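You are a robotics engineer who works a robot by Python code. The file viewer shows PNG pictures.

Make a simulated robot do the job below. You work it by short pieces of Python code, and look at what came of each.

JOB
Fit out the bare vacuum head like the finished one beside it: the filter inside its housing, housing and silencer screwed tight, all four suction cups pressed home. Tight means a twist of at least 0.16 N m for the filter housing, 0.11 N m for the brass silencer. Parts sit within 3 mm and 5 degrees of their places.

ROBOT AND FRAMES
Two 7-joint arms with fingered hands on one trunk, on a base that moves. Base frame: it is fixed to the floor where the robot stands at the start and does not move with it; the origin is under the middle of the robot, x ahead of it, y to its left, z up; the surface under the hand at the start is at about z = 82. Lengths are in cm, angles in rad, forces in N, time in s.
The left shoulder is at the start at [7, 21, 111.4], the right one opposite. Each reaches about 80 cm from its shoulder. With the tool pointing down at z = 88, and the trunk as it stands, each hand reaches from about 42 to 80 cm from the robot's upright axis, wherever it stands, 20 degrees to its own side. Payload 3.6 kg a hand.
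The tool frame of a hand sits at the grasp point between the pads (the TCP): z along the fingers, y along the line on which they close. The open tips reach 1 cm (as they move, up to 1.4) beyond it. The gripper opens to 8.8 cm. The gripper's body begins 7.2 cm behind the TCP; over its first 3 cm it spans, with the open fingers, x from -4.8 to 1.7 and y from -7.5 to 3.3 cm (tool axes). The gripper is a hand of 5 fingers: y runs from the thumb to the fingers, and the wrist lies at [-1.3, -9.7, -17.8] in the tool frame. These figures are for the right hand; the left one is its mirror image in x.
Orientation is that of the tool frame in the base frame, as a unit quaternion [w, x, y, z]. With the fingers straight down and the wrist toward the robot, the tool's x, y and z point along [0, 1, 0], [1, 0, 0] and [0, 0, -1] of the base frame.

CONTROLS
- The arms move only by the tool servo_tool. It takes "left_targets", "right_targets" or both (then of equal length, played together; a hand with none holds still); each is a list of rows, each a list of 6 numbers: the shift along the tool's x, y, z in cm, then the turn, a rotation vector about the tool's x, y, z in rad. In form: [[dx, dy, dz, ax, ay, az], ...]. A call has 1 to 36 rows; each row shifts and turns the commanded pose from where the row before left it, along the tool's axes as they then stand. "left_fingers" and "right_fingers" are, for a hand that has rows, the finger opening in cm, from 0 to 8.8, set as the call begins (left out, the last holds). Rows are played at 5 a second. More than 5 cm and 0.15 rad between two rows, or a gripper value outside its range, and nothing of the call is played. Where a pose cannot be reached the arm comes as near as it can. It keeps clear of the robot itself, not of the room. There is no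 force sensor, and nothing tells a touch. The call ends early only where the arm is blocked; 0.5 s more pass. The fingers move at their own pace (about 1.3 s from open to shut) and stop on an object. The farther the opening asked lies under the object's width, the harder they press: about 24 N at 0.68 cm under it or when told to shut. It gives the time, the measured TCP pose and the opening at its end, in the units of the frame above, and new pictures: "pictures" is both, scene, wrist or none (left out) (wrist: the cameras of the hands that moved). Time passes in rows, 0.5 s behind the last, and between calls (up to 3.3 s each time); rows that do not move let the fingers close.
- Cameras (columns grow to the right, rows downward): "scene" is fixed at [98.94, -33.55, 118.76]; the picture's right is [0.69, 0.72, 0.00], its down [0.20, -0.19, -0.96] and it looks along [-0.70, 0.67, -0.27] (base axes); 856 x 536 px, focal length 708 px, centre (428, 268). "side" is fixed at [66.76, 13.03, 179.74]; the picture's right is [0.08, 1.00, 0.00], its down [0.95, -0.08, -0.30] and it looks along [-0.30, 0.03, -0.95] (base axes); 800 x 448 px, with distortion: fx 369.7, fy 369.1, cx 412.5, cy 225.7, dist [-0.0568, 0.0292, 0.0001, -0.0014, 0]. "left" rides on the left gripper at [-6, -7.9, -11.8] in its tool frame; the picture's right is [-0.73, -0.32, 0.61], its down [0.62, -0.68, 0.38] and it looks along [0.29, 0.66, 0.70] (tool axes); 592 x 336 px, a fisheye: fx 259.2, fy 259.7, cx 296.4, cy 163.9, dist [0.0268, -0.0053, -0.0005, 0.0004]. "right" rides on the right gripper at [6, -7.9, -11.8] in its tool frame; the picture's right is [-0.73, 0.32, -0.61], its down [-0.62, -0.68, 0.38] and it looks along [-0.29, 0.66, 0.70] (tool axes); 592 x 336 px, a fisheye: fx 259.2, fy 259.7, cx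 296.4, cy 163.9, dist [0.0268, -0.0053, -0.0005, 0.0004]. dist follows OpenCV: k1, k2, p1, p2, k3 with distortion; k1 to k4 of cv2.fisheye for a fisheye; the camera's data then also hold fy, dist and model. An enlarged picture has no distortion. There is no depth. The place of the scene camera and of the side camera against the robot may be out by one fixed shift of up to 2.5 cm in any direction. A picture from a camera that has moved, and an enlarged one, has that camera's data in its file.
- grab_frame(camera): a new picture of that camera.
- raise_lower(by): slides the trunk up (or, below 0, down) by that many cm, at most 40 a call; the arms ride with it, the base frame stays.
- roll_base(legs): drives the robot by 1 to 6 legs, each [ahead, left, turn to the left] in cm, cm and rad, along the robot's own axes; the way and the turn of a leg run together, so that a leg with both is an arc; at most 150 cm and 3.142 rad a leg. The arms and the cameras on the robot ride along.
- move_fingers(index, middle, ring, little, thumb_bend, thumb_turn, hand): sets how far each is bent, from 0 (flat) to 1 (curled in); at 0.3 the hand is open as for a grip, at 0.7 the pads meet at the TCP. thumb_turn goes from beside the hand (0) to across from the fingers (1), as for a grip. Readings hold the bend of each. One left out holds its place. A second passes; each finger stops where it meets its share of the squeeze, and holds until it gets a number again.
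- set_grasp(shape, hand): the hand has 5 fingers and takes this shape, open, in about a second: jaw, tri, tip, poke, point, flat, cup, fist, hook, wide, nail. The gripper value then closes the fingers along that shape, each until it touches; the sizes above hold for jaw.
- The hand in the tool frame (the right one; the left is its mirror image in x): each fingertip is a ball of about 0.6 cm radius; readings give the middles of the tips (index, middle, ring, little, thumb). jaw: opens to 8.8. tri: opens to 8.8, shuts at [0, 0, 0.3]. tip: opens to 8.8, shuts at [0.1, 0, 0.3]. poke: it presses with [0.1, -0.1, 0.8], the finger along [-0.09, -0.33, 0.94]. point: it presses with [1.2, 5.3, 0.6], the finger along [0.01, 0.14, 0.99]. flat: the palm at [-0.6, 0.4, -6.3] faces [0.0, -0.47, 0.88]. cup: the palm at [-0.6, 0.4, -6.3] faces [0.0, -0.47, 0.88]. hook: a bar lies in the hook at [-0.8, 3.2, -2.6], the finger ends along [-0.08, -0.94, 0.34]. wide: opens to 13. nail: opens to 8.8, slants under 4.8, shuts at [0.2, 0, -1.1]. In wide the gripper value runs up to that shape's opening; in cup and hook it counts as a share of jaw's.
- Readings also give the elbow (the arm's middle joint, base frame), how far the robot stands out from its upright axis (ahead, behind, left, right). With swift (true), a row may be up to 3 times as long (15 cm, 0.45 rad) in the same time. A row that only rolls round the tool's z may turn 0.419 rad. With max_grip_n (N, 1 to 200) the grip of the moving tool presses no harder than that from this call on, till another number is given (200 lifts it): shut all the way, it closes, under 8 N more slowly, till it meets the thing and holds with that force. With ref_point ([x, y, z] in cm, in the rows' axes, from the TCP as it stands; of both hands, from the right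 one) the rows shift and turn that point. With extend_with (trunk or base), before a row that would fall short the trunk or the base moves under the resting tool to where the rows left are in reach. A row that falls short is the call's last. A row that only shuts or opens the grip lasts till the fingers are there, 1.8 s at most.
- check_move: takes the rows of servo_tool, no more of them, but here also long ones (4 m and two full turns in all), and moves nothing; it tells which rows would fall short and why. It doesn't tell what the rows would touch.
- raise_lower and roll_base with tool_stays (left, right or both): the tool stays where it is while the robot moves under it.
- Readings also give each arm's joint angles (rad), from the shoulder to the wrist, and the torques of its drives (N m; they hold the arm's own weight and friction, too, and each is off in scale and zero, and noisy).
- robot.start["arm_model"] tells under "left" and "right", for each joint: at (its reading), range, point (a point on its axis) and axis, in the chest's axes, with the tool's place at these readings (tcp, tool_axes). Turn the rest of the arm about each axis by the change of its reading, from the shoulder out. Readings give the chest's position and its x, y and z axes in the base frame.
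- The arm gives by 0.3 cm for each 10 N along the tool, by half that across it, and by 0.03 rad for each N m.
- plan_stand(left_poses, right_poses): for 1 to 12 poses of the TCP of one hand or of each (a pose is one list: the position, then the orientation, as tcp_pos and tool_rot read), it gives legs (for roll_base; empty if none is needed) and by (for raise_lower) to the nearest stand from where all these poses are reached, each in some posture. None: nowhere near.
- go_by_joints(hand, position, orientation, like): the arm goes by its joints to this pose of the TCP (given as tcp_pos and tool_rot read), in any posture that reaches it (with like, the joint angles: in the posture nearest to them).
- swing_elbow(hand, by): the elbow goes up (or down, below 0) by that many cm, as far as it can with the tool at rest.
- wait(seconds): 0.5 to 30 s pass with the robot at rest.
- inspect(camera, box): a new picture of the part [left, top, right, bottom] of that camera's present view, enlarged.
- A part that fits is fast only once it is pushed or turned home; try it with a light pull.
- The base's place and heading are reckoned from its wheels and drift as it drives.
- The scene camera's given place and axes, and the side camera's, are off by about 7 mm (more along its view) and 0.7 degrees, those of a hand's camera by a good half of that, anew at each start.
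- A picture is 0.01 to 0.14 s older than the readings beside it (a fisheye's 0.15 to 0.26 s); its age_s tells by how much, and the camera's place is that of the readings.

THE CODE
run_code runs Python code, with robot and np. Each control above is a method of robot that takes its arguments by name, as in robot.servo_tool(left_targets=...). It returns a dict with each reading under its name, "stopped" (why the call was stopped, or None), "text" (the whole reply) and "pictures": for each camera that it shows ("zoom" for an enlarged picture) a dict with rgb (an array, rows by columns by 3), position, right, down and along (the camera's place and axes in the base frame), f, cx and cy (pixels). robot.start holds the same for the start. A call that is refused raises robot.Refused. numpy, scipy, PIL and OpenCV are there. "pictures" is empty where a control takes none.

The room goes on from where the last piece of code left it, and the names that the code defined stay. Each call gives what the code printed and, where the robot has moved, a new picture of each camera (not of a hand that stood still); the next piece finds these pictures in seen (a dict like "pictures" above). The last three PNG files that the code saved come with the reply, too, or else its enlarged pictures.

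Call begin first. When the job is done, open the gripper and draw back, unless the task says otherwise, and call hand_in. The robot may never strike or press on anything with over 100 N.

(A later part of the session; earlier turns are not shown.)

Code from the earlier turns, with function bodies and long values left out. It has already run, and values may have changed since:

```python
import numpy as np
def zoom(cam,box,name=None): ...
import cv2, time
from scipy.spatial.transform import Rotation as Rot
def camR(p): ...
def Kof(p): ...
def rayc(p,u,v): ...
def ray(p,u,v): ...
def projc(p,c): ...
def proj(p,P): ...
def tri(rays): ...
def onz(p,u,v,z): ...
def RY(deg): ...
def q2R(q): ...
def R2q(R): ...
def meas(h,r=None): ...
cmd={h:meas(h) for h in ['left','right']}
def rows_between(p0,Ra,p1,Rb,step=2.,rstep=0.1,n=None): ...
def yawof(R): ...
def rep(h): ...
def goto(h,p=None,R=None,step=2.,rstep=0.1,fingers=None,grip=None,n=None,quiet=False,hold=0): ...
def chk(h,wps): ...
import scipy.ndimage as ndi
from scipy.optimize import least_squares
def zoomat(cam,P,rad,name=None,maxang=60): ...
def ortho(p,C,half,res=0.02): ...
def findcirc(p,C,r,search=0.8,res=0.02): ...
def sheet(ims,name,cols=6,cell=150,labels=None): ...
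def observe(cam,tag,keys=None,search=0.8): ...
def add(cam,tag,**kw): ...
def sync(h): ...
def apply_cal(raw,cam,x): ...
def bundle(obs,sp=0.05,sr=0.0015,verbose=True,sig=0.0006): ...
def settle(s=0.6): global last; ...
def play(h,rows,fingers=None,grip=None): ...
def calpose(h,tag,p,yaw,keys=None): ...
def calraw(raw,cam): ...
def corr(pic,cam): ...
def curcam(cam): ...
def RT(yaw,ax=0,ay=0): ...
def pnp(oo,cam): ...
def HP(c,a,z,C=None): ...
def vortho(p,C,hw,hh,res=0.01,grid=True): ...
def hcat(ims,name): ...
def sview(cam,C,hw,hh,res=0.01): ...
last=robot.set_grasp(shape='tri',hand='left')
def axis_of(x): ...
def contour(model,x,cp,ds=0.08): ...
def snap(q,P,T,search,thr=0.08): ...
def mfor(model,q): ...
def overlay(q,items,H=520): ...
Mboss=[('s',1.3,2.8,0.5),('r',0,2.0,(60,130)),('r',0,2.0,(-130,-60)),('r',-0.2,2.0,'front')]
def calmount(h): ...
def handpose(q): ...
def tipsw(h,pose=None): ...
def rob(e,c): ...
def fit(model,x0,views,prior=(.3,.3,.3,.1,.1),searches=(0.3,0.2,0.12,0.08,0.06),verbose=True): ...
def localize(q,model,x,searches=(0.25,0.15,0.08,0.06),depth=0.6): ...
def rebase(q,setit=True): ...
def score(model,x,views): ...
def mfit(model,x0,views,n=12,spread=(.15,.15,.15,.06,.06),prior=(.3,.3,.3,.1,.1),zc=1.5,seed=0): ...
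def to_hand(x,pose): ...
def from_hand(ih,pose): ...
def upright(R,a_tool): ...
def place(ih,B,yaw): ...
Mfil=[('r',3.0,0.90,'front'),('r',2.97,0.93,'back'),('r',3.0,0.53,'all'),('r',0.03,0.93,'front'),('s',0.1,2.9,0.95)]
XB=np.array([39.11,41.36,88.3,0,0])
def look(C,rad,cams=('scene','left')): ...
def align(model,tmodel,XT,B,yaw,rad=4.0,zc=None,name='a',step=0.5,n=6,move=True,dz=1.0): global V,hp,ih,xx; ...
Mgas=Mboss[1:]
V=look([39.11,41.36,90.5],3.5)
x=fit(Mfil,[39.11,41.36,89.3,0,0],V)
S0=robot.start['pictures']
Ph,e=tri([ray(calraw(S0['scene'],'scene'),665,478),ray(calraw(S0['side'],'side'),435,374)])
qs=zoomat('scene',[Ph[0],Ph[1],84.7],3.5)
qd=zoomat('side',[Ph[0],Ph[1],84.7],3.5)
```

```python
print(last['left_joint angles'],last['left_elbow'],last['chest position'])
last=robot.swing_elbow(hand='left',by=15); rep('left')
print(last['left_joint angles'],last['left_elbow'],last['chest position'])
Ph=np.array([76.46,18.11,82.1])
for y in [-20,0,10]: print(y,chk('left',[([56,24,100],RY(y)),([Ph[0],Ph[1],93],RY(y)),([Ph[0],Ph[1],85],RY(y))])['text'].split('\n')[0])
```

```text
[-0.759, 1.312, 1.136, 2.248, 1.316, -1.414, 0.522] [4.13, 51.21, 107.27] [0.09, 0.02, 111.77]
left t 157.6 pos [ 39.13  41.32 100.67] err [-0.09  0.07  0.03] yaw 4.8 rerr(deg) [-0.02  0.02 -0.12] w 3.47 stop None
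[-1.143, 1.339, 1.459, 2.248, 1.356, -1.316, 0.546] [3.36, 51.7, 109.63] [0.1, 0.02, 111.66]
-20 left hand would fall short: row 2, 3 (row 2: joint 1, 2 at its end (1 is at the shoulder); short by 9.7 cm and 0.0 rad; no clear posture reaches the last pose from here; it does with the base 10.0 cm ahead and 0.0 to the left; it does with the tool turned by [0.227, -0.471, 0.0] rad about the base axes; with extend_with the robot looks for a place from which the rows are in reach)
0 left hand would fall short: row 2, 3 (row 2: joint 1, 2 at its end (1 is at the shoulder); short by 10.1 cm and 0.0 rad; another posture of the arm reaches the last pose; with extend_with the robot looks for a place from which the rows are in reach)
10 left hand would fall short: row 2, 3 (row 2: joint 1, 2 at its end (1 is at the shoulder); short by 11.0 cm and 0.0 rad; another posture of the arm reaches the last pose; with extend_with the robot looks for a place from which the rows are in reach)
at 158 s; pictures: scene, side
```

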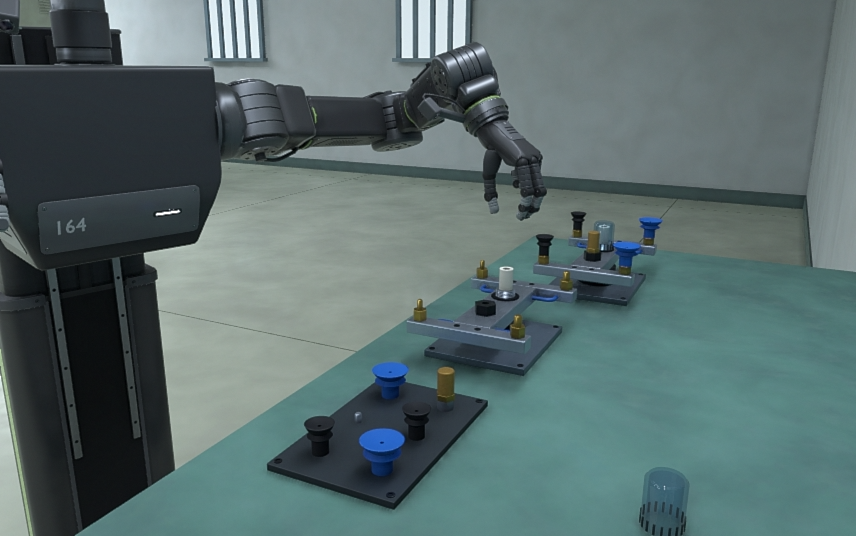

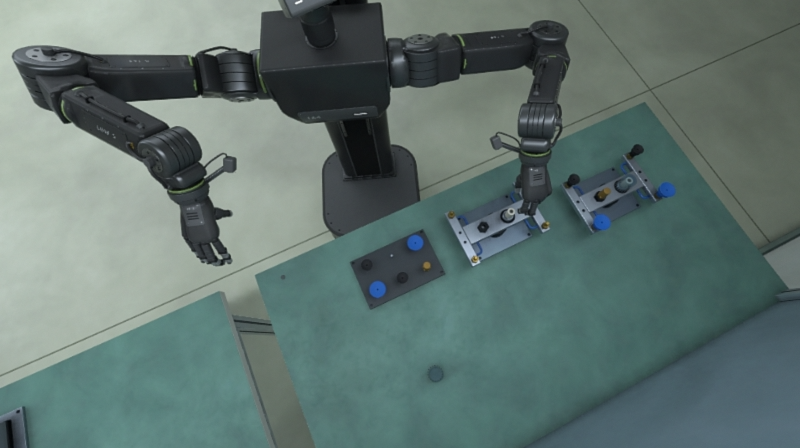

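```python
AM=robot.start['arm_model']
def fk(h,q,chest=None,allp=False):
    m=AM[h]; T=np.eye(4); ax=[];pp=[]
    for i in range(7):
        a=np.array(m['axis'][i]);a/=np.linalg.norm(a); p=np.array(m['point'][i])
        ax.append(T[:3,:3]@a); pp.append(T[:3,:3]@p+T[:3,3])
        Rm=Rot.from_rotvec(a*(q[i]-m['at'][i])).as_matrix(); S=np.eye(4); S[:3,:3]=Rm; S[:3,3]=p-Rm@p; T=T@S
    c=np.array(chest if chest is not None else last['chest position'])
    P=T[:3,:3]@np.array(m['tcp'])+T[:3,3]+c; R=Rot.from_matrix(T[:3,:3]@np.array(m['tool_axes']).T)
    if allp: return P,R,np.array(ax),np.array(pp)+c
    return P,R
def jac(h,q,chest=None):
    P,R,ax,pp=fk(h,q,chest,True); return np.vstack([np.cross(ax,P-pp).T,ax.T])
LO,HI=np.array(AM['left']['range']).T
def ik(h,P,R,q0,chest=None):
    def res(q):
        p,r=fk(h,q,chest); mg=np.maximum(0,0.3-(q-LO))+np.maximum(0,0.3-(HI-q))
        return np.r_[p-P,(r*R.inv()).as_rotvec()*30,(q-q0)*0.02,mg*0.3]
    s=least_squares(res,np.clip(q0,LO+.01,HI-.01),bounds=(LO,HI)); return s.x,np.linalg.norm(s.fun[:6])
print(fk('left',last['left_joint angles'])[0],last['left_tcp_pos'])
for dz in [0,-5]:
  for y in [-10,0,10]:
    ch=np.array([0.1,0.02,111.6+dz]); q,e=ik('left',np.r_[Ph[:2],85.5],RY(y),np.array([1.8,.5,-1.3,1.,1.4,-.6,1.2]),ch); print('hous',dz,y,q,'%.2f'%e,fk('left',q,ch,True)[3][3])
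for dz in [0,10,18,25]:
    ch=np.array([0.1,0.02,111.6+dz]); q=np.array([0,.8,0,1.8,1.4,-.8,.5])
    for y in [120,80,40,0,-40,-80,-120]:
        q,e=ik('left',np.array([39.1,41.4,92]),RY(y),q,ch); J=jac('left',q,ch); J[:3]/=30
        print(dz,y,q,'%.2f'%e,fk('left',q,ch,True)[3][3],'%.2f'%np.linalg.svd(J)[1][-1])
```

```text
[ 38.96  41.1  100.8 ] [39.13, 41.32, 100.67]
hous 0 -10 [ 1.41  0.09 -1.35  0.2   1.4  -0.8  -0.1 ] 0.65 [ 37.4   20.99 107.34]
hous 0 0 [ 1.42  0.07 -1.43  0.2   1.3  -0.8   0.18] 0.35 [ 37.4   20.17 107.35]
hous 0 10 [ 1.42  0.04 -1.5   0.2   1.21 -0.83  0.45] 0.35 [ 37.36  19.31 107.35]
hous -5 -10 [ 1.5   0.1  -1.39  0.2   1.45 -0.88 -0.1 ] 0.22 [ 37.66  21.04 104.9 ]
hous -5 0 [ 1.5   0.12 -1.49  0.3   1.34 -0.89  0.23] 0.00 [ 37.64  21.76 104.79]
hous -5 10 [ 1.51  0.09 -1.56  0.31  1.26 -0.93  0.49] 0.00 [ 37.66  20.92 104.9 ]
0 120 [-0.6   2.48  0.08  1.98  1.84 -1.32  2.75] 0.00 [ 23.07  39.55 130.12] 0.41
0 80 [-0.41  2.34 -0.02  2.24  1.33 -1.19  2.42] 0.00 [ 18.07  42.99 130.02] 0.38
0 40 [-0.12  2.27 -0.36  2.35  0.91 -0.8   1.95] 0.00 [ 11.82  45.1  130.11] 0.29
0 0 [ 0.02  2.28 -0.62  2.24  1.03 -0.2   1.12] 0.00 [  8.79  45.33 130.37] 0.17
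0 -40 [-0.13  2.28 -0.59  1.98  0.12  0.48  1.48] 0.00 [ 11.63  45.2  130.03] 0.37
0 -80 [-0.36  2.21 -0.33  1.7  -0.09  1.    1.13] 0.00 [ 15.71  46.02 127.21] 0.33
0 -120 [-0.65  2.32 -0.11  1.51 -0.22  1.36  0.67] 0.00 [ 21.64  43.56 126.46] 0.33
10 120 [-0.94  2.42  0.19  1.9   1.66 -1.22  2.91] 0.00 [ 27.45  40.75 133.22] 0.38
10 80 [-0.82  2.29  0.09  2.15  1.07 -1.14  2.66] 0.00 [ 23.79  43.77 133.58] 0.37
10 40 [-0.61  2.23 -0.23  2.26  0.49 -0.82  2.38] 0.00 [ 19.67  45.5  135.15] 0.33
10 0 [-0.37  2.12 -0.5   2.15 -0.04 -0.31  2.08] 0.00 [ 14.58  47.87 134.47] 0.27
10 -40 [-0.29  1.96 -0.48  1.9  -0.28  0.33  1.66] 0.00 [ 12.27  49.82 130.91] 0.23
10 -80 [-0.69  1.97 -0.05  1.62 -0.33  0.88  1.19] 0.00 [ 16.55  49.28 128.87] 0.23
10 -120 [-0.97  2.28  0.01  1.43 -0.21  1.2   0.57] 0.00 [ 25.07  44.15 130.59] 0.30
18 120 [ 1.73  0.95 -2.49  1.76  1.36 -1.41  2.96] 0.00 [ 26.37  44.79 130.54] 0.40
18 80 [ 1.63  1.18 -2.36  2.    0.78 -1.41  2.52] 0.00 [ 20.7   48.45 128.47] 0.45
18 40 [ 1.53  1.44 -2.27  2.11  0.37 -1.06  1.93] 0.00 [ 13.03  51.05 127.56] 0.34
18 0 [ 1.51  1.6  -2.22  2.01  0.49 -0.46  1.11] 0.00 [  8.21  51.66 127.84] 0.16
18 -40 [-0.86  1.93 -0.12  1.76  0.32  0.26  1.03] 0.00 [ 16.68  49.76 134.39] 0.24
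18 -80 [-1.13  2.16  0.    1.48  0.17  0.79  0.75] 0.00 [ 23.44  46.49 134.35] 0.29
18 -120 [-1.15  2.33  0.    1.42 -0.09  1.03  0.44] 2.26 [ 27.28  43.25 135.6 ] 0.31
25 120 [ 1.44  0.89 -2.33  1.57  1.28 -1.35  2.96] 0.00 [ 27.38  43.47 132.01] 0.38
25 80 [ 1.4   1.05 -2.32  1.82  0.71 -1.28  2.63] 0.00 [ 23.5   46.44 131.91] 0.43
25 40 [ 1.32  1.27 -2.27  1.92  0.23 -0.97  2.17] 0.00 [ 17.4   49.52 132.05] 0.36
25 0 [ 1.32  1.4  -2.27  1.82 -0.04 -0.38  1.72] 0.00 [ 13.59  50.78 133.03] 0.16
25 -40 [ 1.34  1.36 -2.27  1.58 -0.3   0.26  1.44] 0.00 [ 14.75  50.49 132.98] 0.13
25 -80 [ 1.33  1.19 -2.23  1.28 -0.41  0.82  1.05] 0.00 [ 19.45  48.63 131.72] 0.26
25 -120 [ 1.34  0.98 -2.28  1.06 -0.58  1.19  0.65] 0.00 [ 24.8   45.25 130.56] 0.24
at 158 s; pictures: none, as the robot has not moved
```

```python
goto('left',[48,38,112],RY(0),fingers=5.5)
q0=np.array(last['left_joint angles']); print(q0,last['left_elbow'])
q1,e=ik('left',np.array([60,26,112]),RY(5),np.array([2.1,.6,-1.7,1.5,1.5,-1.2,.8])); print(q1,e)
for s in np.linspace(0,1,9):
    P,R,ax,pp=fk('left',q0+(q1-q0)*s,None,True); print('%.2f'%s,'tcp',P,'elbow',pp[3],'wrist',pp[5])
```

```text
left t 159.7 pos [ 47.91  38.03 111.78] err [-0.09  0.03 -0.22] yaw -0.2 rerr(deg) [-0.    0.16 -0.16] w 5.46 stop None
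[-0.64  1.79  1.1   1.87  1.58 -1.38  0.5 ] [13.58, 50.34, 118.43]
[ 2.36  0.78 -2.16  1.53  1.66 -1.12  0.78] 1.8345921582424494e-05
0.00 tcp [ 47.67  37.85 112.08] elbow [ 13.49  50.31 118.31] wrist [ 37.95  39.12 129.84]
0.12 tcp [ 46.4   42.88 109.84] elbow [ 10.36  51.31 115.62] wrist [ 36.43  45.07 127.37]
0.25 tcp [ 46.65  44.11 106.23] elbow [  9.8   51.62 111.75] wrist [ 36.55  48.59 123.25]
0.38 tcp [ 48.89  41.28 102.97] elbow [ 12.03  51.16 108.37] wrist [ 39.1   48.54 119.19]
0.50 tcp [ 52.18  35.42 101.51] elbow [ 16.33  49.93 106.99] wrist [ 43.34  44.93 117.1 ]
0.62 tcp [ 55.12  28.62 101.98] elbow [ 21.28  48.06 108.53] wrist [ 47.52  38.92 117.72]
0.75 tcp [ 57.17  23.44 103.73] elbow [ 25.21  45.75 113.03] wrist [ 50.21  32.48 120.5 ]
0.88 tcp [ 58.79  22.14 106.65] elbow [ 26.68  43.23 119.71] wrist [ 51.06  27.76 124.55]
1.00 tcp [ 60.  26. 112.] elbow [ 24.81  40.67 127.22] wrist [ 50.24  26.42 129.78]
at 160 s; pictures: scene, left, side
```

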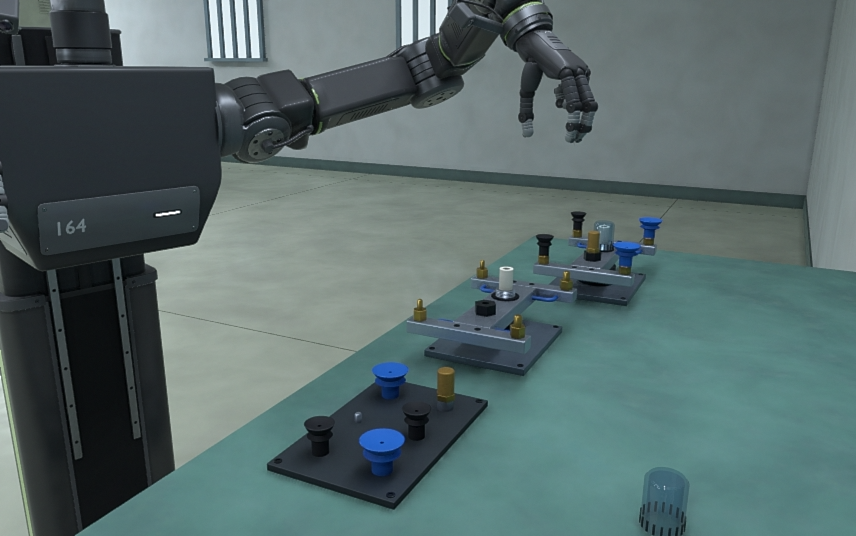

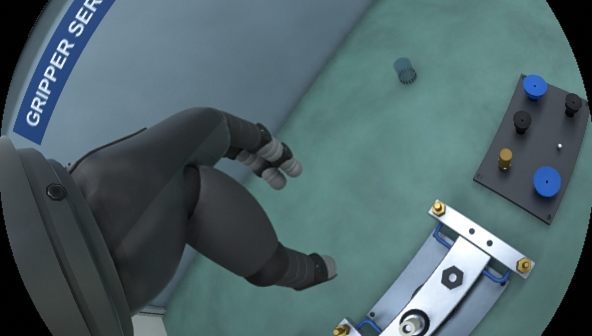

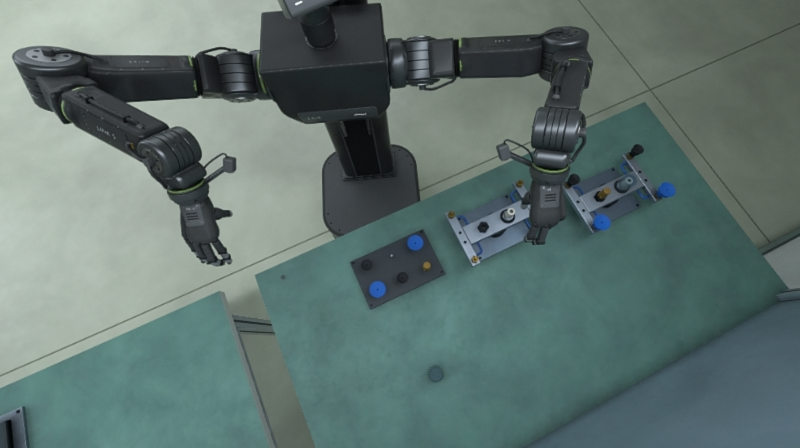

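```python
try:
    last=robot.go_by_joints(hand='left',position=[60,26,112],orientation=R2q(RY(5)),like=[float(x) for x in q1]); sync('left'); rep('left')
    print(last['left_joint angles'],last['left_elbow'],last['chest position'])
    last=robot.raise_lower(by=-8); settle(); sync('left'); sync('right'); rep('left'); print(last['chest position'])
    for y in [0,5,10]: print(y,chk('left',[([Ph[0]-1,Ph[1],91],RY(y)),([Ph[0],Ph[1],85],RY(y))])['text'].split('\n')[0])
except robot.Refused as e: print('refused',e)
```

```text
left t 164.2 pos [ 60.01  26.05 111.95] err [0. 0. 0.] yaw 4.8 rerr(deg) [0. 0. 0.] w 5.5 stop None
[-0.829, 2.342, 1.065, 1.536, 1.618, -1.171, 0.785] [25.15, 41.02, 125.93] [0.28, 0.08, 111.38]
left t 166.4 pos [ 59.97  25.94 104.02] err [0. 0. 0.] yaw 4.8 rerr(deg) [0. 0. 0.] w 5.5 stop None
[0.19, 0.03, 103.69]
0 left hand would fall short: row 1, 2 (row 1: joint 1, 2 at its end (1 is at the shoulder); short by 9.8 cm and 0.035 rad; another posture of the arm reaches the last pose; with extend_with the robot looks for a place from which the rows are in reach)
5 left hand would fall short: row 1, 2 (row 1: joint 1, 2 at its end (1 is at the shoulder); short by 9.9 cm and 0.0 rad; another posture of the arm reaches the last pose; with extend_with the robot looks for a place from which the rows are in reach)
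10 left hand would fall short: row 1, 2 (row 1: joint 1, 2 at its end (1 is at the shoulder); short by 10.4 cm and 0.035 rad; another posture of the arm reaches the last pose; with extend_with the robot looks for a place from which the rows are in reach)
at 166 s; pictures: scene, right, left, side
```

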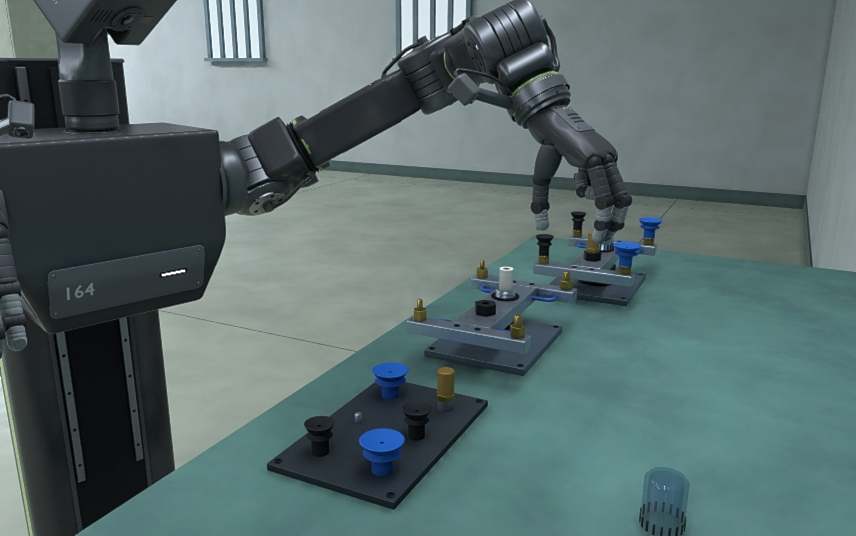

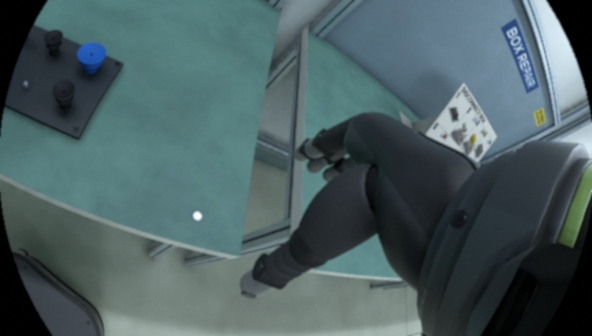

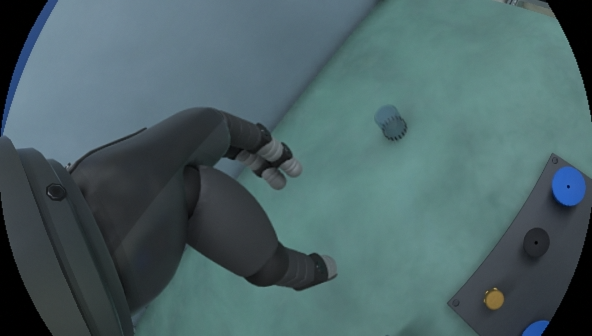

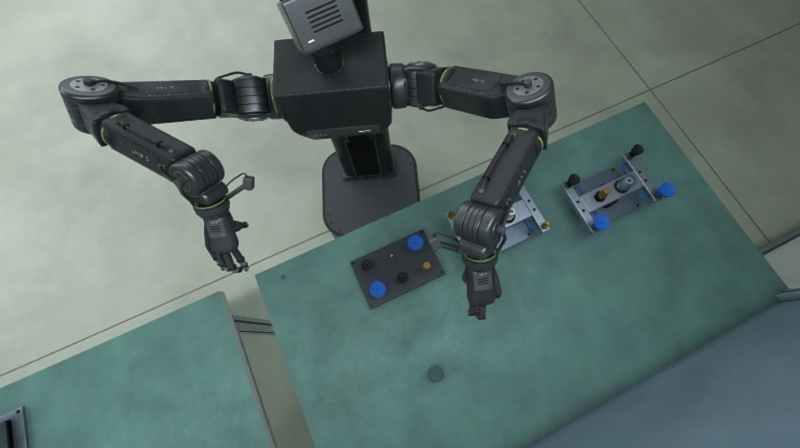

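```python
last=robot.raise_lower(by=8); settle(); sync('left'); sync('right')
goto('left',[42,42,106],RY(5)); settle()
q0=np.array(last['left_joint angles']); print(q0,last['left_elbow'])
for P1 in [[42,42,106],[44,40,104],[46,40,102],[44,42,100]]:
  for j1 in [1.5,2.2]:
    q1,e=ik('left',np.array(P1,float),RY(5),np.array([j1,1.4,q0[0]+q0[2]-j1,q0[3],q0[4],q0[5],q0[6]]))
    zs=[fk('left',q0+(q1-q0)*s)[0][2] for s in np.linspace(0,1,11)]; print(P1,q1,'%.2f'%e,'minz %.1f'%min(zs))
```

```text
DEVIATION [ 1.85 -1.73  0.7 ] ['left hand out of reach, approached as far as the arm can: row 12 (row 12: joint 6 at its end (1 is at the shoulder); short by 0.9 cm and 0.0 rad)']
left t 171.5 pos [ 43.85  40.27 106.7 ] err [0. 0. 0.] yaw 5.4 rerr(deg) [0. 0. 0.] w 5.5 stop None
[-0.45  1.57  0.9   2.06  1.43 -1.42  0.58] [9.49, 51.67, 112.8]
[42, 42, 106] [ 0.64  1.86 -0.38  2.08  1.6  -1.12  0.52] 0.00 minz 106.0
[42, 42, 106] [ 0.64  1.85 -0.38  2.08  1.6  -1.13  0.52] 0.00 minz 106.0
[44, 40, 104] [ 0.39  1.79 -0.18  2.09  1.5  -1.12  0.62] 0.00 minz 104.0
[44, 40, 104] [ 0.4   1.79 -0.18  2.09  1.5  -1.12  0.62] 0.00 minz 104.0
[46, 40, 102] [ 1.73  1.55 -1.45  2.04  1.34 -1.28  0.6 ] 0.00 minz 102.0
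[46, 40, 102] [ 2.53  1.55 -2.27  2.04  1.35 -1.26  0.61] 0.00 minz 102.0
[44, 42, 100] [ 1.02  1.69 -0.85  2.08  1.38 -1.13  0.57] 0.00 minz 100.0
[44, 42, 100] [ 1.34  1.66 -1.15  2.08  1.36 -1.18  0.56] 0.00 minz 100.0
at 172 s; pictures: scene, right, left, side
```

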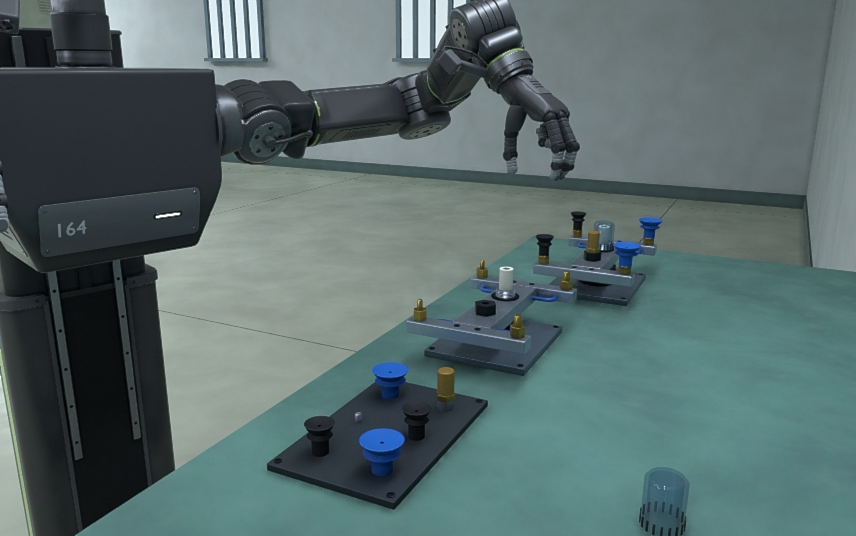

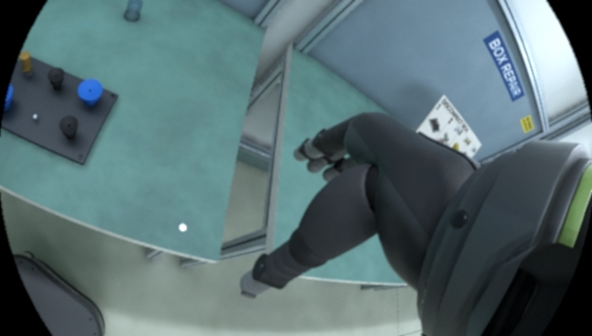

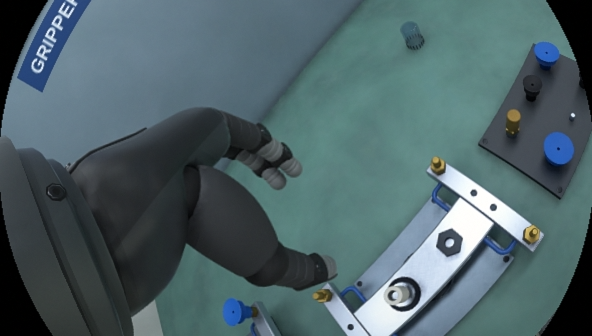

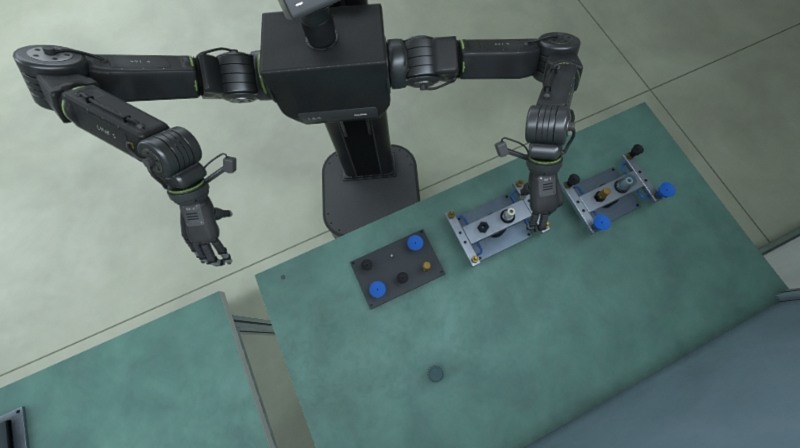

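```python
P1=np.array([50,36,104.])
q1,e=ik('left',P1,RY(5),np.array([2.2,1.2,-1.9,q0[3],q0[4],q0[5],q0[6]]))
zs=[fk('left',q0+(q1-q0)*s)[0] for s in np.linspace(0,1,7)]; print(q1,e,np.array(zs))
if min(z[2] for z in zs)>100:
    last=robot.go_by_joints(hand='left',position=P1.tolist(),orientation=R2q(RY(5)),like=[float(x) for x in q1]); settle(); sync('left'); rep('left')
    print(last['left_joint angles'],last['left_elbow'],last['chest position'])
    for y in [0,5,10]: print(y,chk('left',[([60,26,102],RY(y)),([Ph[0]-1,Ph[1],91],RY(y)),([Ph[0],Ph[1],85],RY(y))])['text'].split('\n')[0])
```

```text
[ 2.48  1.31 -2.28  1.96  1.42 -1.17  0.74] 0.00018127216876080756 [[ 43.75  40.17 106.85]
 [ 44.48  39.84 104.99]
 [ 45.89  37.96 103.41]
 [ 47.57  35.29 102.55]
 [ 49.01  33.21 102.44]
 [ 49.91  33.15 102.94]
 [ 50.    36.   104.  ]]
left t 177.0 pos [ 50.02  35.95 104.01] err [0. 0. 0.] yaw 5.1 rerr(deg) [0. 0. 0.] w 5.5 stop None
[2.4, 1.332, -2.166, 1.972, 1.398, -1.204, 0.738] [14.78, 50.44, 117.75] [0.28, 0.01, 111.48]
0 every row is in reach
5 every row is in reach
10 left hand would fall short: row 3 (row 3: the arm is stretched; short by 0.4 cm and 0.0 rad; another posture of the arm reaches the last pose; with extend_with the robot looks for a place from which the rows are in reach)
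at 177 s; pictures: scene, left, side
```

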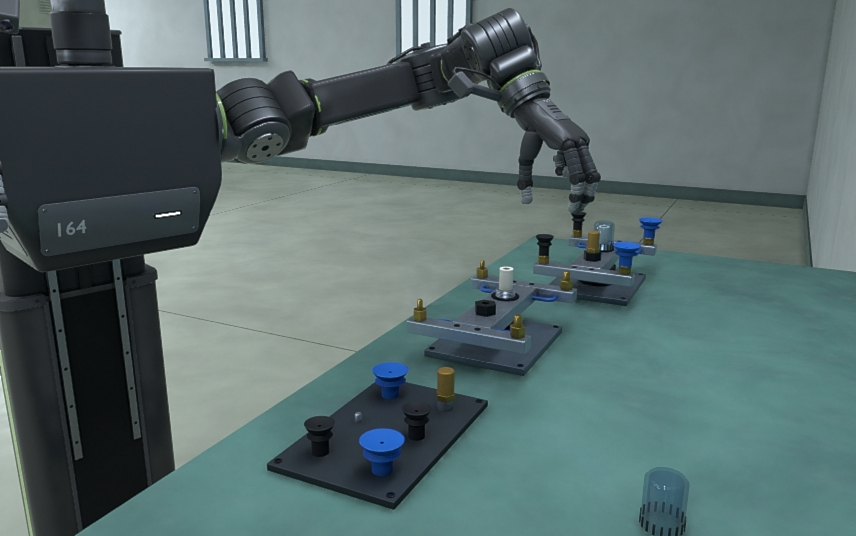

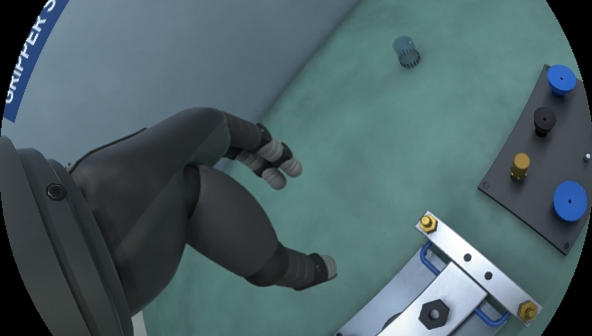

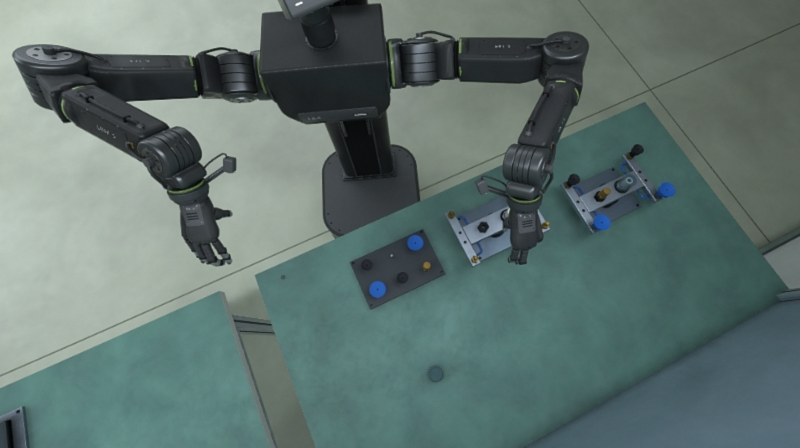

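```python
goto('left',[64,22,104],RY(5))
last=robot.raise_lower(by=-6); settle(); sync('left'); sync('right')
goto('left',[Ph[0]-1.5,Ph[1],91.5],RY(3),step=1.5,fingers=5.6); settle()
print(last['left_joint angles'],last['left_elbow'],last['chest position'])
V=look(Ph+[0,0,2.4],3.6,('scene','left')); rebase(V[1])
Mh=[('s',1.3,4.3,1.8),('r',4.4,1.8,(75,105)),('r',4.4,1.8,(-105,-75)),('r',4.9,1.45,(140,220)),('r',0.0,1.8,'front')]
xh=np.r_[Ph,0,0]
hcat([overlay(q,[(Mh,xh)]) for q in V],'a')
```

```text
left t 179.5 pos [ 63.87  22.05 104.18] err [-0.13  0.05  0.18] yaw 5.1 rerr(deg) [-0.17  0.15  0.11] w 5.5 stop None
left t 183.8 pos [74.84 17.95 91.66] err [-0.12 -0.16  0.16] yaw 2.9 rerr(deg) [ 0.08 -0.08 -0.08] w 5.66 stop None
[1.766, 0.293, -1.936, 0.724, 1.6, -0.932, 0.553] [36.72, 27.25, 110.51] [0.33, -0.15, 105.4]
 seen [74.93 18.01 91.42] seen-cmd [-0.03 -0.1  -0.08] [ 0.1  -0.1  -0.24]
at 184 s; pictures: scene, right, left, side, a.png
```

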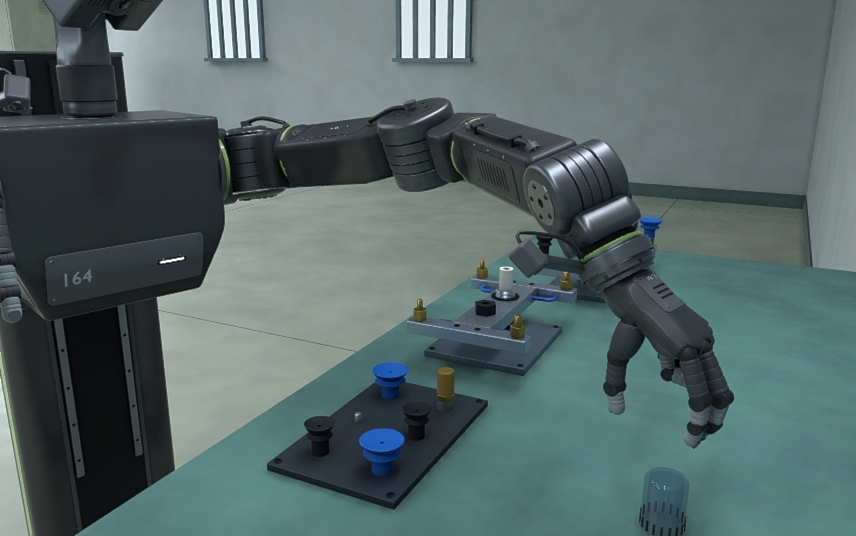

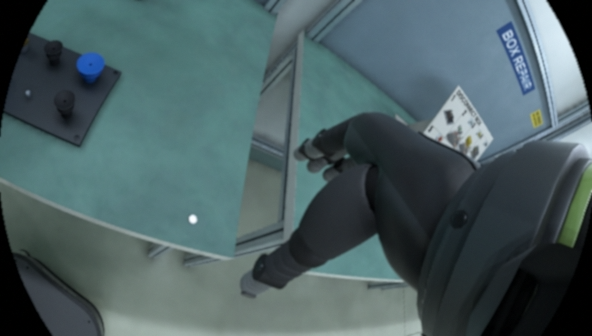

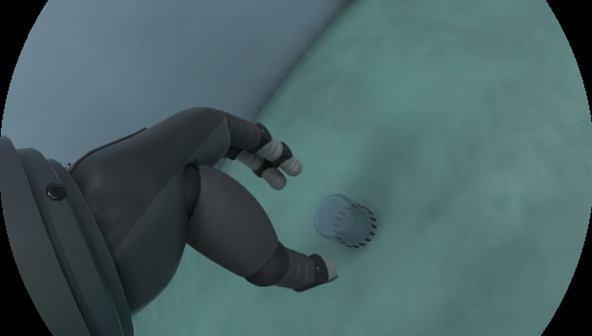

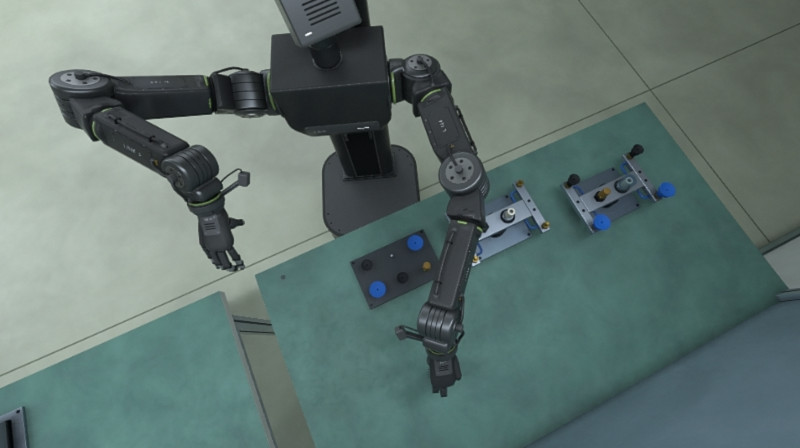

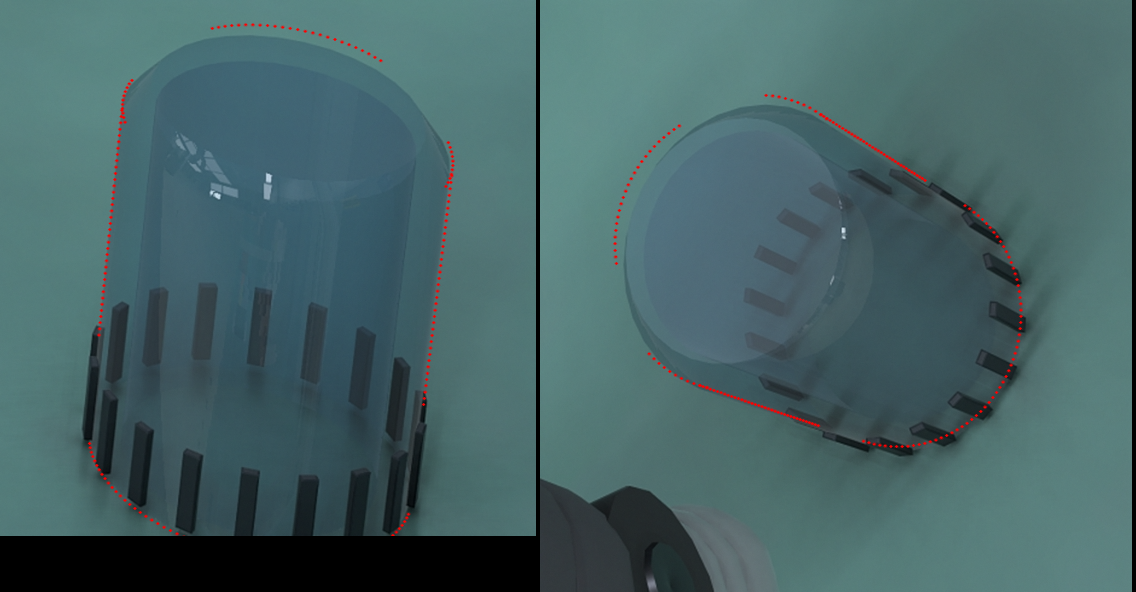

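```python
from scipy.optimize import minimize
Mh=[('s',1.3,4.2,1.78),('r',4.3,1.78,(80,110)),('r',4.3,1.78,(-110,-80)),('r',4.8,1.38,(140,220))]
RIB=dict(r=1.81,z0=0.1,z1=1.15)
def ribpts(x,ph,zs,dth=0,r=None):
    a=axis_of(x); u1=np.array([1.,0,0])-a[0]*a; u1/=np.linalg.norm(u1); u2=np.cross(a,u1)
    th=ph+dth+np.arange(18)*np.pi/9; D=np.outer(np.cos(th),u1)+np.outer(np.sin(th),u2)
    return (np.array(x[:3])+(r or RIB['r'])*D[:,None,:]+np.array(zs)[None,:,None]*a).reshape(-1,3)
def samp(g,q,P): uv=proj(q,P)-.5; return ndi.map_coordinates(g,[uv[:,1],uv[:,0]],order=1,mode='nearest')
def ribscore(y,views,blur,rb=None):
    rb=rb or RIB; s=0; z0,z1=rb['z0'],rb['z1']; zs=np.linspace(z0+.15,z1-.15,5)
    for q in views:
        key='rb%.2f'%blur
        if key not in q:
            sc=np.linalg.norm(np.diff(proj(q,np.array([y[:3],y[:3]+camR(q)[:,0]*0.1])),axis=0))/0.1
            g=np.log(q['rgb'].astype('f')[...,1:].mean(2)+15); q[key]=cv2.GaussianBlur(g,(0,0),blur*sc); q[key+'g']=cv2.GaussianBlur(np.log(q['rgb'].astype('f')+20),(0,0),blur*sc*0.6)
        g=q[key]; f=lambda z,d:samp(g,q,ribpts(y,y[5],z,d,rb['r'])).reshape(18,-1).mean(1)
        c=f(zs,0); l=f(zs,.13); r=f(zs,-.13)
        s+=np.tanh((l-c)*2).mean()+np.tanh((r-c)*2).mean()
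        s+=0.7*(np.tanh((f([z1+.12],0)-f([z1-.1],0))*2).mean()+np.tanh((f([z0-.12],0)-f([z0+.1],0))*2).mean())
        P,T=contour(Mh,y,q['position'],0.15); N=np.cross(T,P-q['position']); N/=np.linalg.norm(N,axis=1,keepdims=True)
        d=np.sqrt(sum((samp(q[key+'g'][...,c],q,P+N*.04)-samp(q[key+'g'][...,c],q,P-N*.04))**2 for c in range(3)))
        s+=0.8*np.tanh(d*6).mean()
    return s
def ribfit(x0,views,prior=(.3,.3,.3,.08,.08),ph0=None,verbose=True):
    x0=np.array(x0[:5],float); sc=np.array([.1,.1,.1,.03,.03,.05]); best=None
    phs=np.arange(12)*np.pi/9/12; S=[ribscore(np.r_[x0,p],views,0.08) for p in phs]
    starts=[phs[int(np.argmax(S))]+d for d in (0,.12,-.12)] if ph0 is None else [ph0]
    for ph in starts:
        y=np.r_[x0,ph]
        for blur in (0.09,0.04):
            f=lambda z:-ribscore(z*sc,views,blur)+0.02*(((z*sc)[:5]-x0)**2/np.array(prior)**2).sum()
            o=minimize(f,y/sc,method='BFGS',options=dict(eps=0.03,maxiter=25,gtol=2e-3)); y=o.x*sc
        if best is None or o.fun<best[0]: best=(o.fun,y)
    y=best[1]; y[5]%=np.pi/9
    if verbose: print(' rib',y[:3],'tilt',np.degrees(y[3:5]),'phase %.1f'%np.degrees(y[5]),'score %.2f'%-best[0])
    return y
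def ribover(q,y,extra=[]):
    q2=dict(q); im=q['rgb'].copy()
    for u,v in proj(q,ribpts(y,y[5],[RIB['z0'],RIB['z1']])): cv2.circle(im,(int((u-.5)*16),int((v-.5)*16)),24,(255,255,0),-1,cv2.LINE_AA,4)
    q2['rgb']=im; return overlay(q2,[(Mh,y[:5])]+extra)
t=time.time(); yh=ribfit(xh,V,prior=(.3,.3,.02,.003,.003)); print(time.time()-t)
o=minimize(lambda p:-ribscore(yh,V,0.04,dict(r=p[0],z0=p[1],z1=p[2])),[1.81,.1,1.15],method='Nelder-Mead'); print(o.x,o.fun)
hcat([ribover(q,yh) for q in V],'a')
G=np.r_[yh[:2],85.9]-RY(3).apply([0,0.0,0])
goto('left',G+[0,0,3],RY(3),step=1); settle(); V=look(Ph+[0,0,2.4],3.6); rebase(V[1])
goto('left',G,RY(3),step=0.6); settle(); V=look(Ph+[0,0,2.4],3.8); hp=rebase(V[1])
y=ribfit(yh,V[1:],prior=(.3,.3,.02,.003,.003)); print(to_hand(y,hp),last['left_joint angles'])
hcat([ribover(q,y) for q in V],'b')
```

```text
rib [76.42 18.14 82.07] tilt [ 0.02 -0.02] phase 16.6 score 4.17
25.732238054275513
[ 1.82 -0.12  1.11] -4.389559745788574
left t 186.2 pos [76.43 18.28 89.12] err [0.01 0.14 0.22] yaw 2.8 rerr(deg) [ 0.17 -0.16 -0.16] w 5.66 stop None
 seen [76.41 18.33 89.04] seen-cmd [-0.01  0.2   0.14] [ 0.1  -0.14 -0.15]
left t 188.3 pos [76.48 18.13 86.09] err [ 0.06 -0.01  0.19] yaw 3.3 rerr(deg) [-0.08 -0.08  0.32] w 5.66 stop None
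 seen [76.48 18.08 86.12] seen-cmd [ 0.06 -0.06  0.22] [ 0.14 -0.04  0.34]
 rib [76.48 18.13 82.07] tilt [ 0.05 -0.05] phase 16.1 score 1.91
(array([0.04, 0.  , 4.05]), array([ 0.,  0., -1.])) [1.623, 0.194, -1.89, 0.499, 1.599, -0.866, 0.452]
at 189 s; pictures: scene, left, side, a.png, b.png
```

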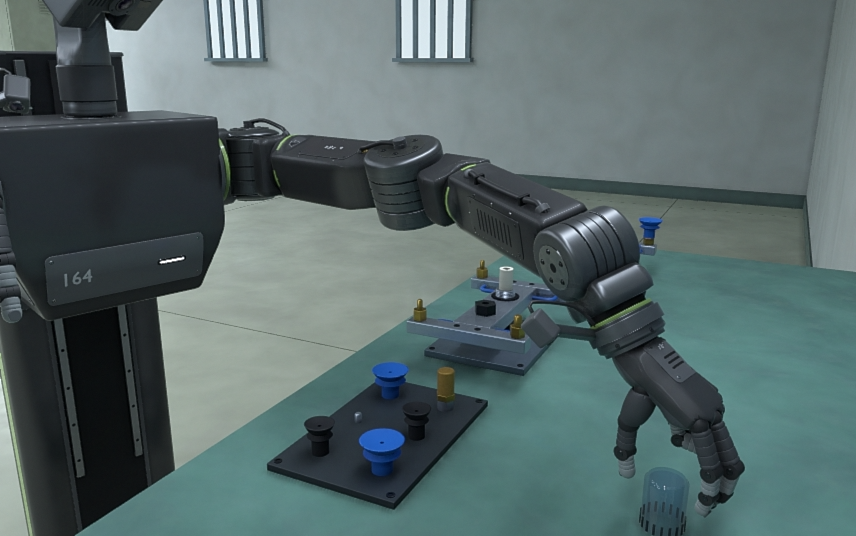

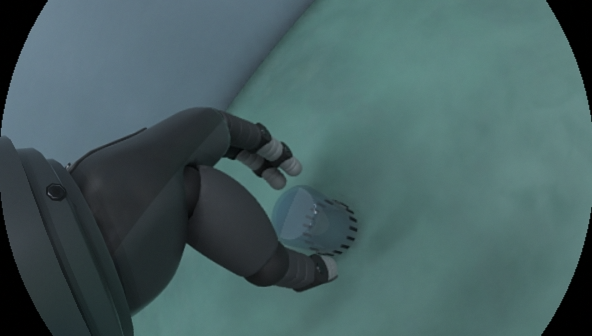

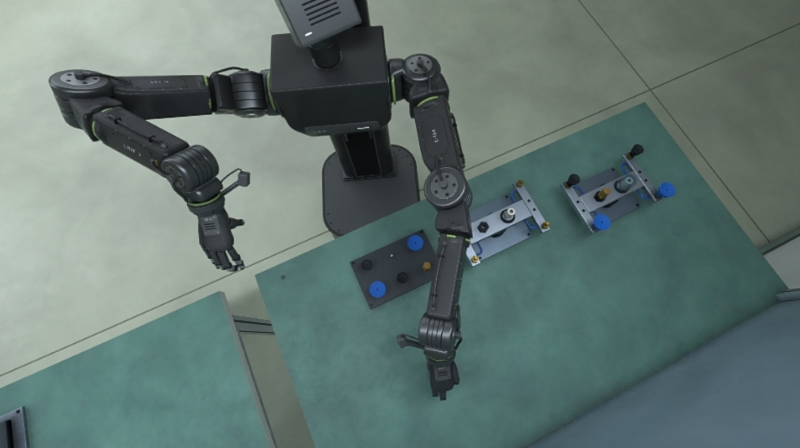

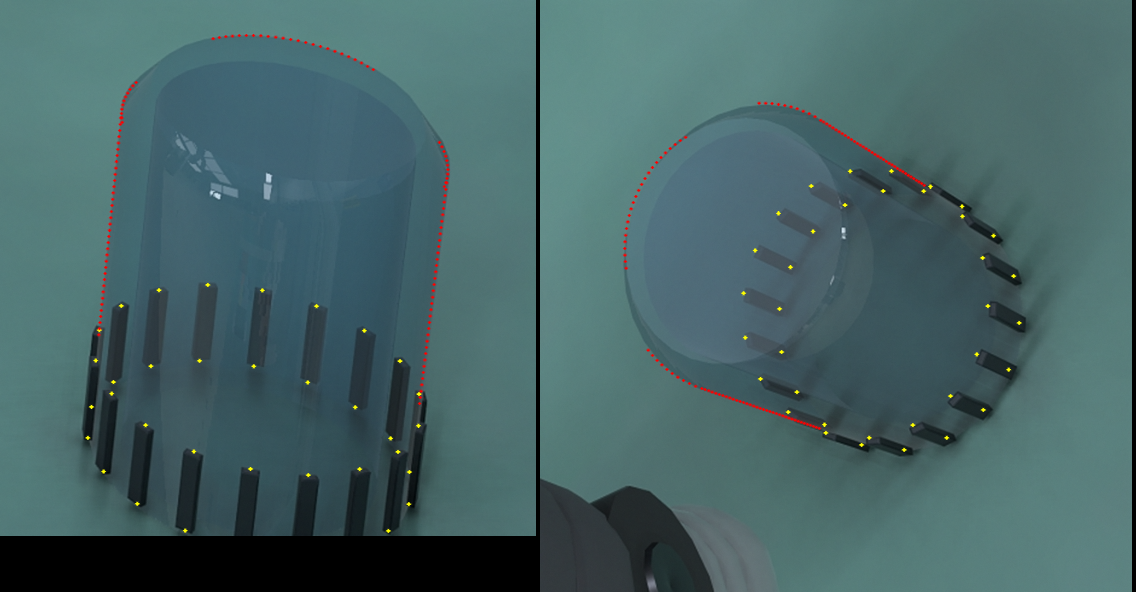

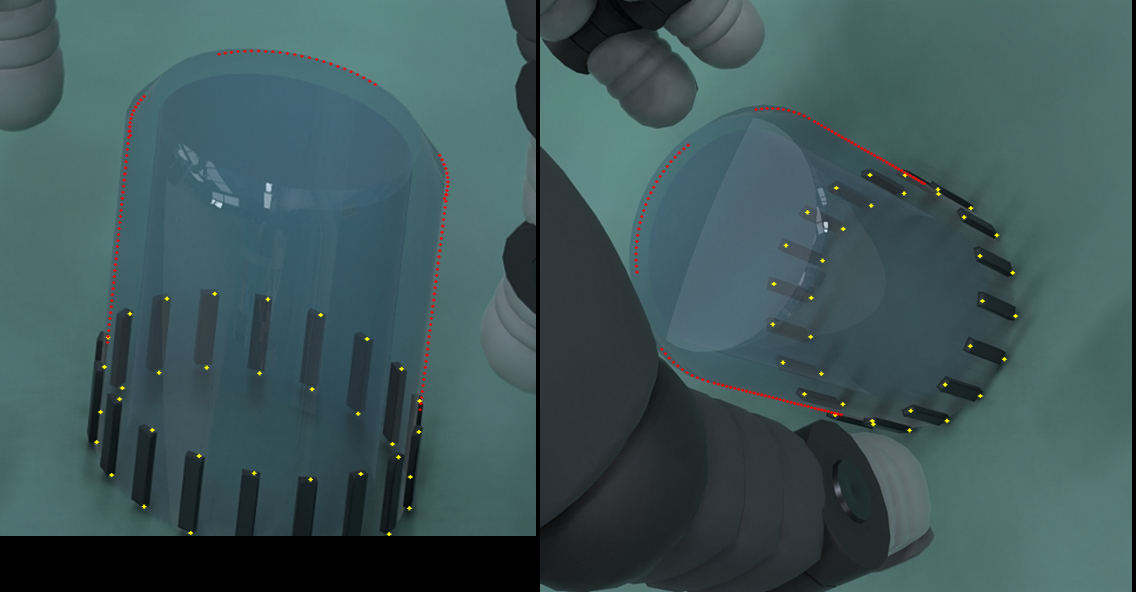

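```python
_camR={}
def camR(p):
    key=(tuple(p['right']),tuple(p['down']))
    if key not in _camR:
        R=np.array([p['right'],p['down'],p['along']],float).T; U,_,Vt=np.linalg.svd(R); _camR[key]=U@Vt
    return _camR[key]
goto('left',cmd['left'][0]+[0.03,0.02,-0.4],RY(3),step=0.3)
goto('left',fingers=0,grip=7,hold=5); settle()
print(last['left_width'],last['left_fingertips'])
goto('left',cmd['left'][0]+[-0.5,0,4],step=0.7); settle()
print(last['left_width'],last['left_fingertips'])
V=look(cmd['left'][0]+[0,0,-1.2],3.8); hp=rebase(V[1])
t=time.time(); y=ribfit(from_hand((np.array([0,0,3.65]),np.array([0,0,-1.])),hp),V); ih=to_hand(y,hp); print(ih,time.time()-t)
hcat([ribover(q,y) for q in V],'a')
```

```text
left t 189.7 pos [76.58 18.02 85.62] err [ 0.07 -0.08 -0.1 ] yaw 2.9 rerr(deg) [-0.33  0.32 -0.08] w 5.66 stop None
left t 192.3 pos [76.58 18.04 85.62] err [ 0.07 -0.06 -0.1 ] yaw 2.9 rerr(deg) [-0.25  0.4  -0.08] w 2.94 stop None
2.92 [[-0.87, 1.88, 0.32], [0.8, 1.78, 0.3], [2.1, -0.39, -5.43], [3.07, -0.44, -5.93], [-0.11, -2.43, 0.13]]
left t 194.6 pos [75.95 18.23 89.66] err [-0.06  0.13 -0.06] yaw 2.9 rerr(deg) [-0.25  0.4  -0.08] w 2.92 stop None
2.98 [[-0.64, 1.89, 0.31], [0.7, 1.8, 0.29], [2.1, -0.39, -5.43], [3.07, -0.44, -5.93], [0.01, -2.38, 0.22]]
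 seen [76.01 18.09 89.45] seen-cmd [-0.   -0.   -0.27] [-0.27  0.26 -0.19]
 rib [75.8  17.93 86.1 ] tilt [0.24 1.36] phase 18.2 score 4.73
(array([-0.13, -0.19,  3.35]), array([ 0.02,  0.  , -1.  ])) 13.249341249465942
at 195 s; pictures: scene, left, side, a.png
```

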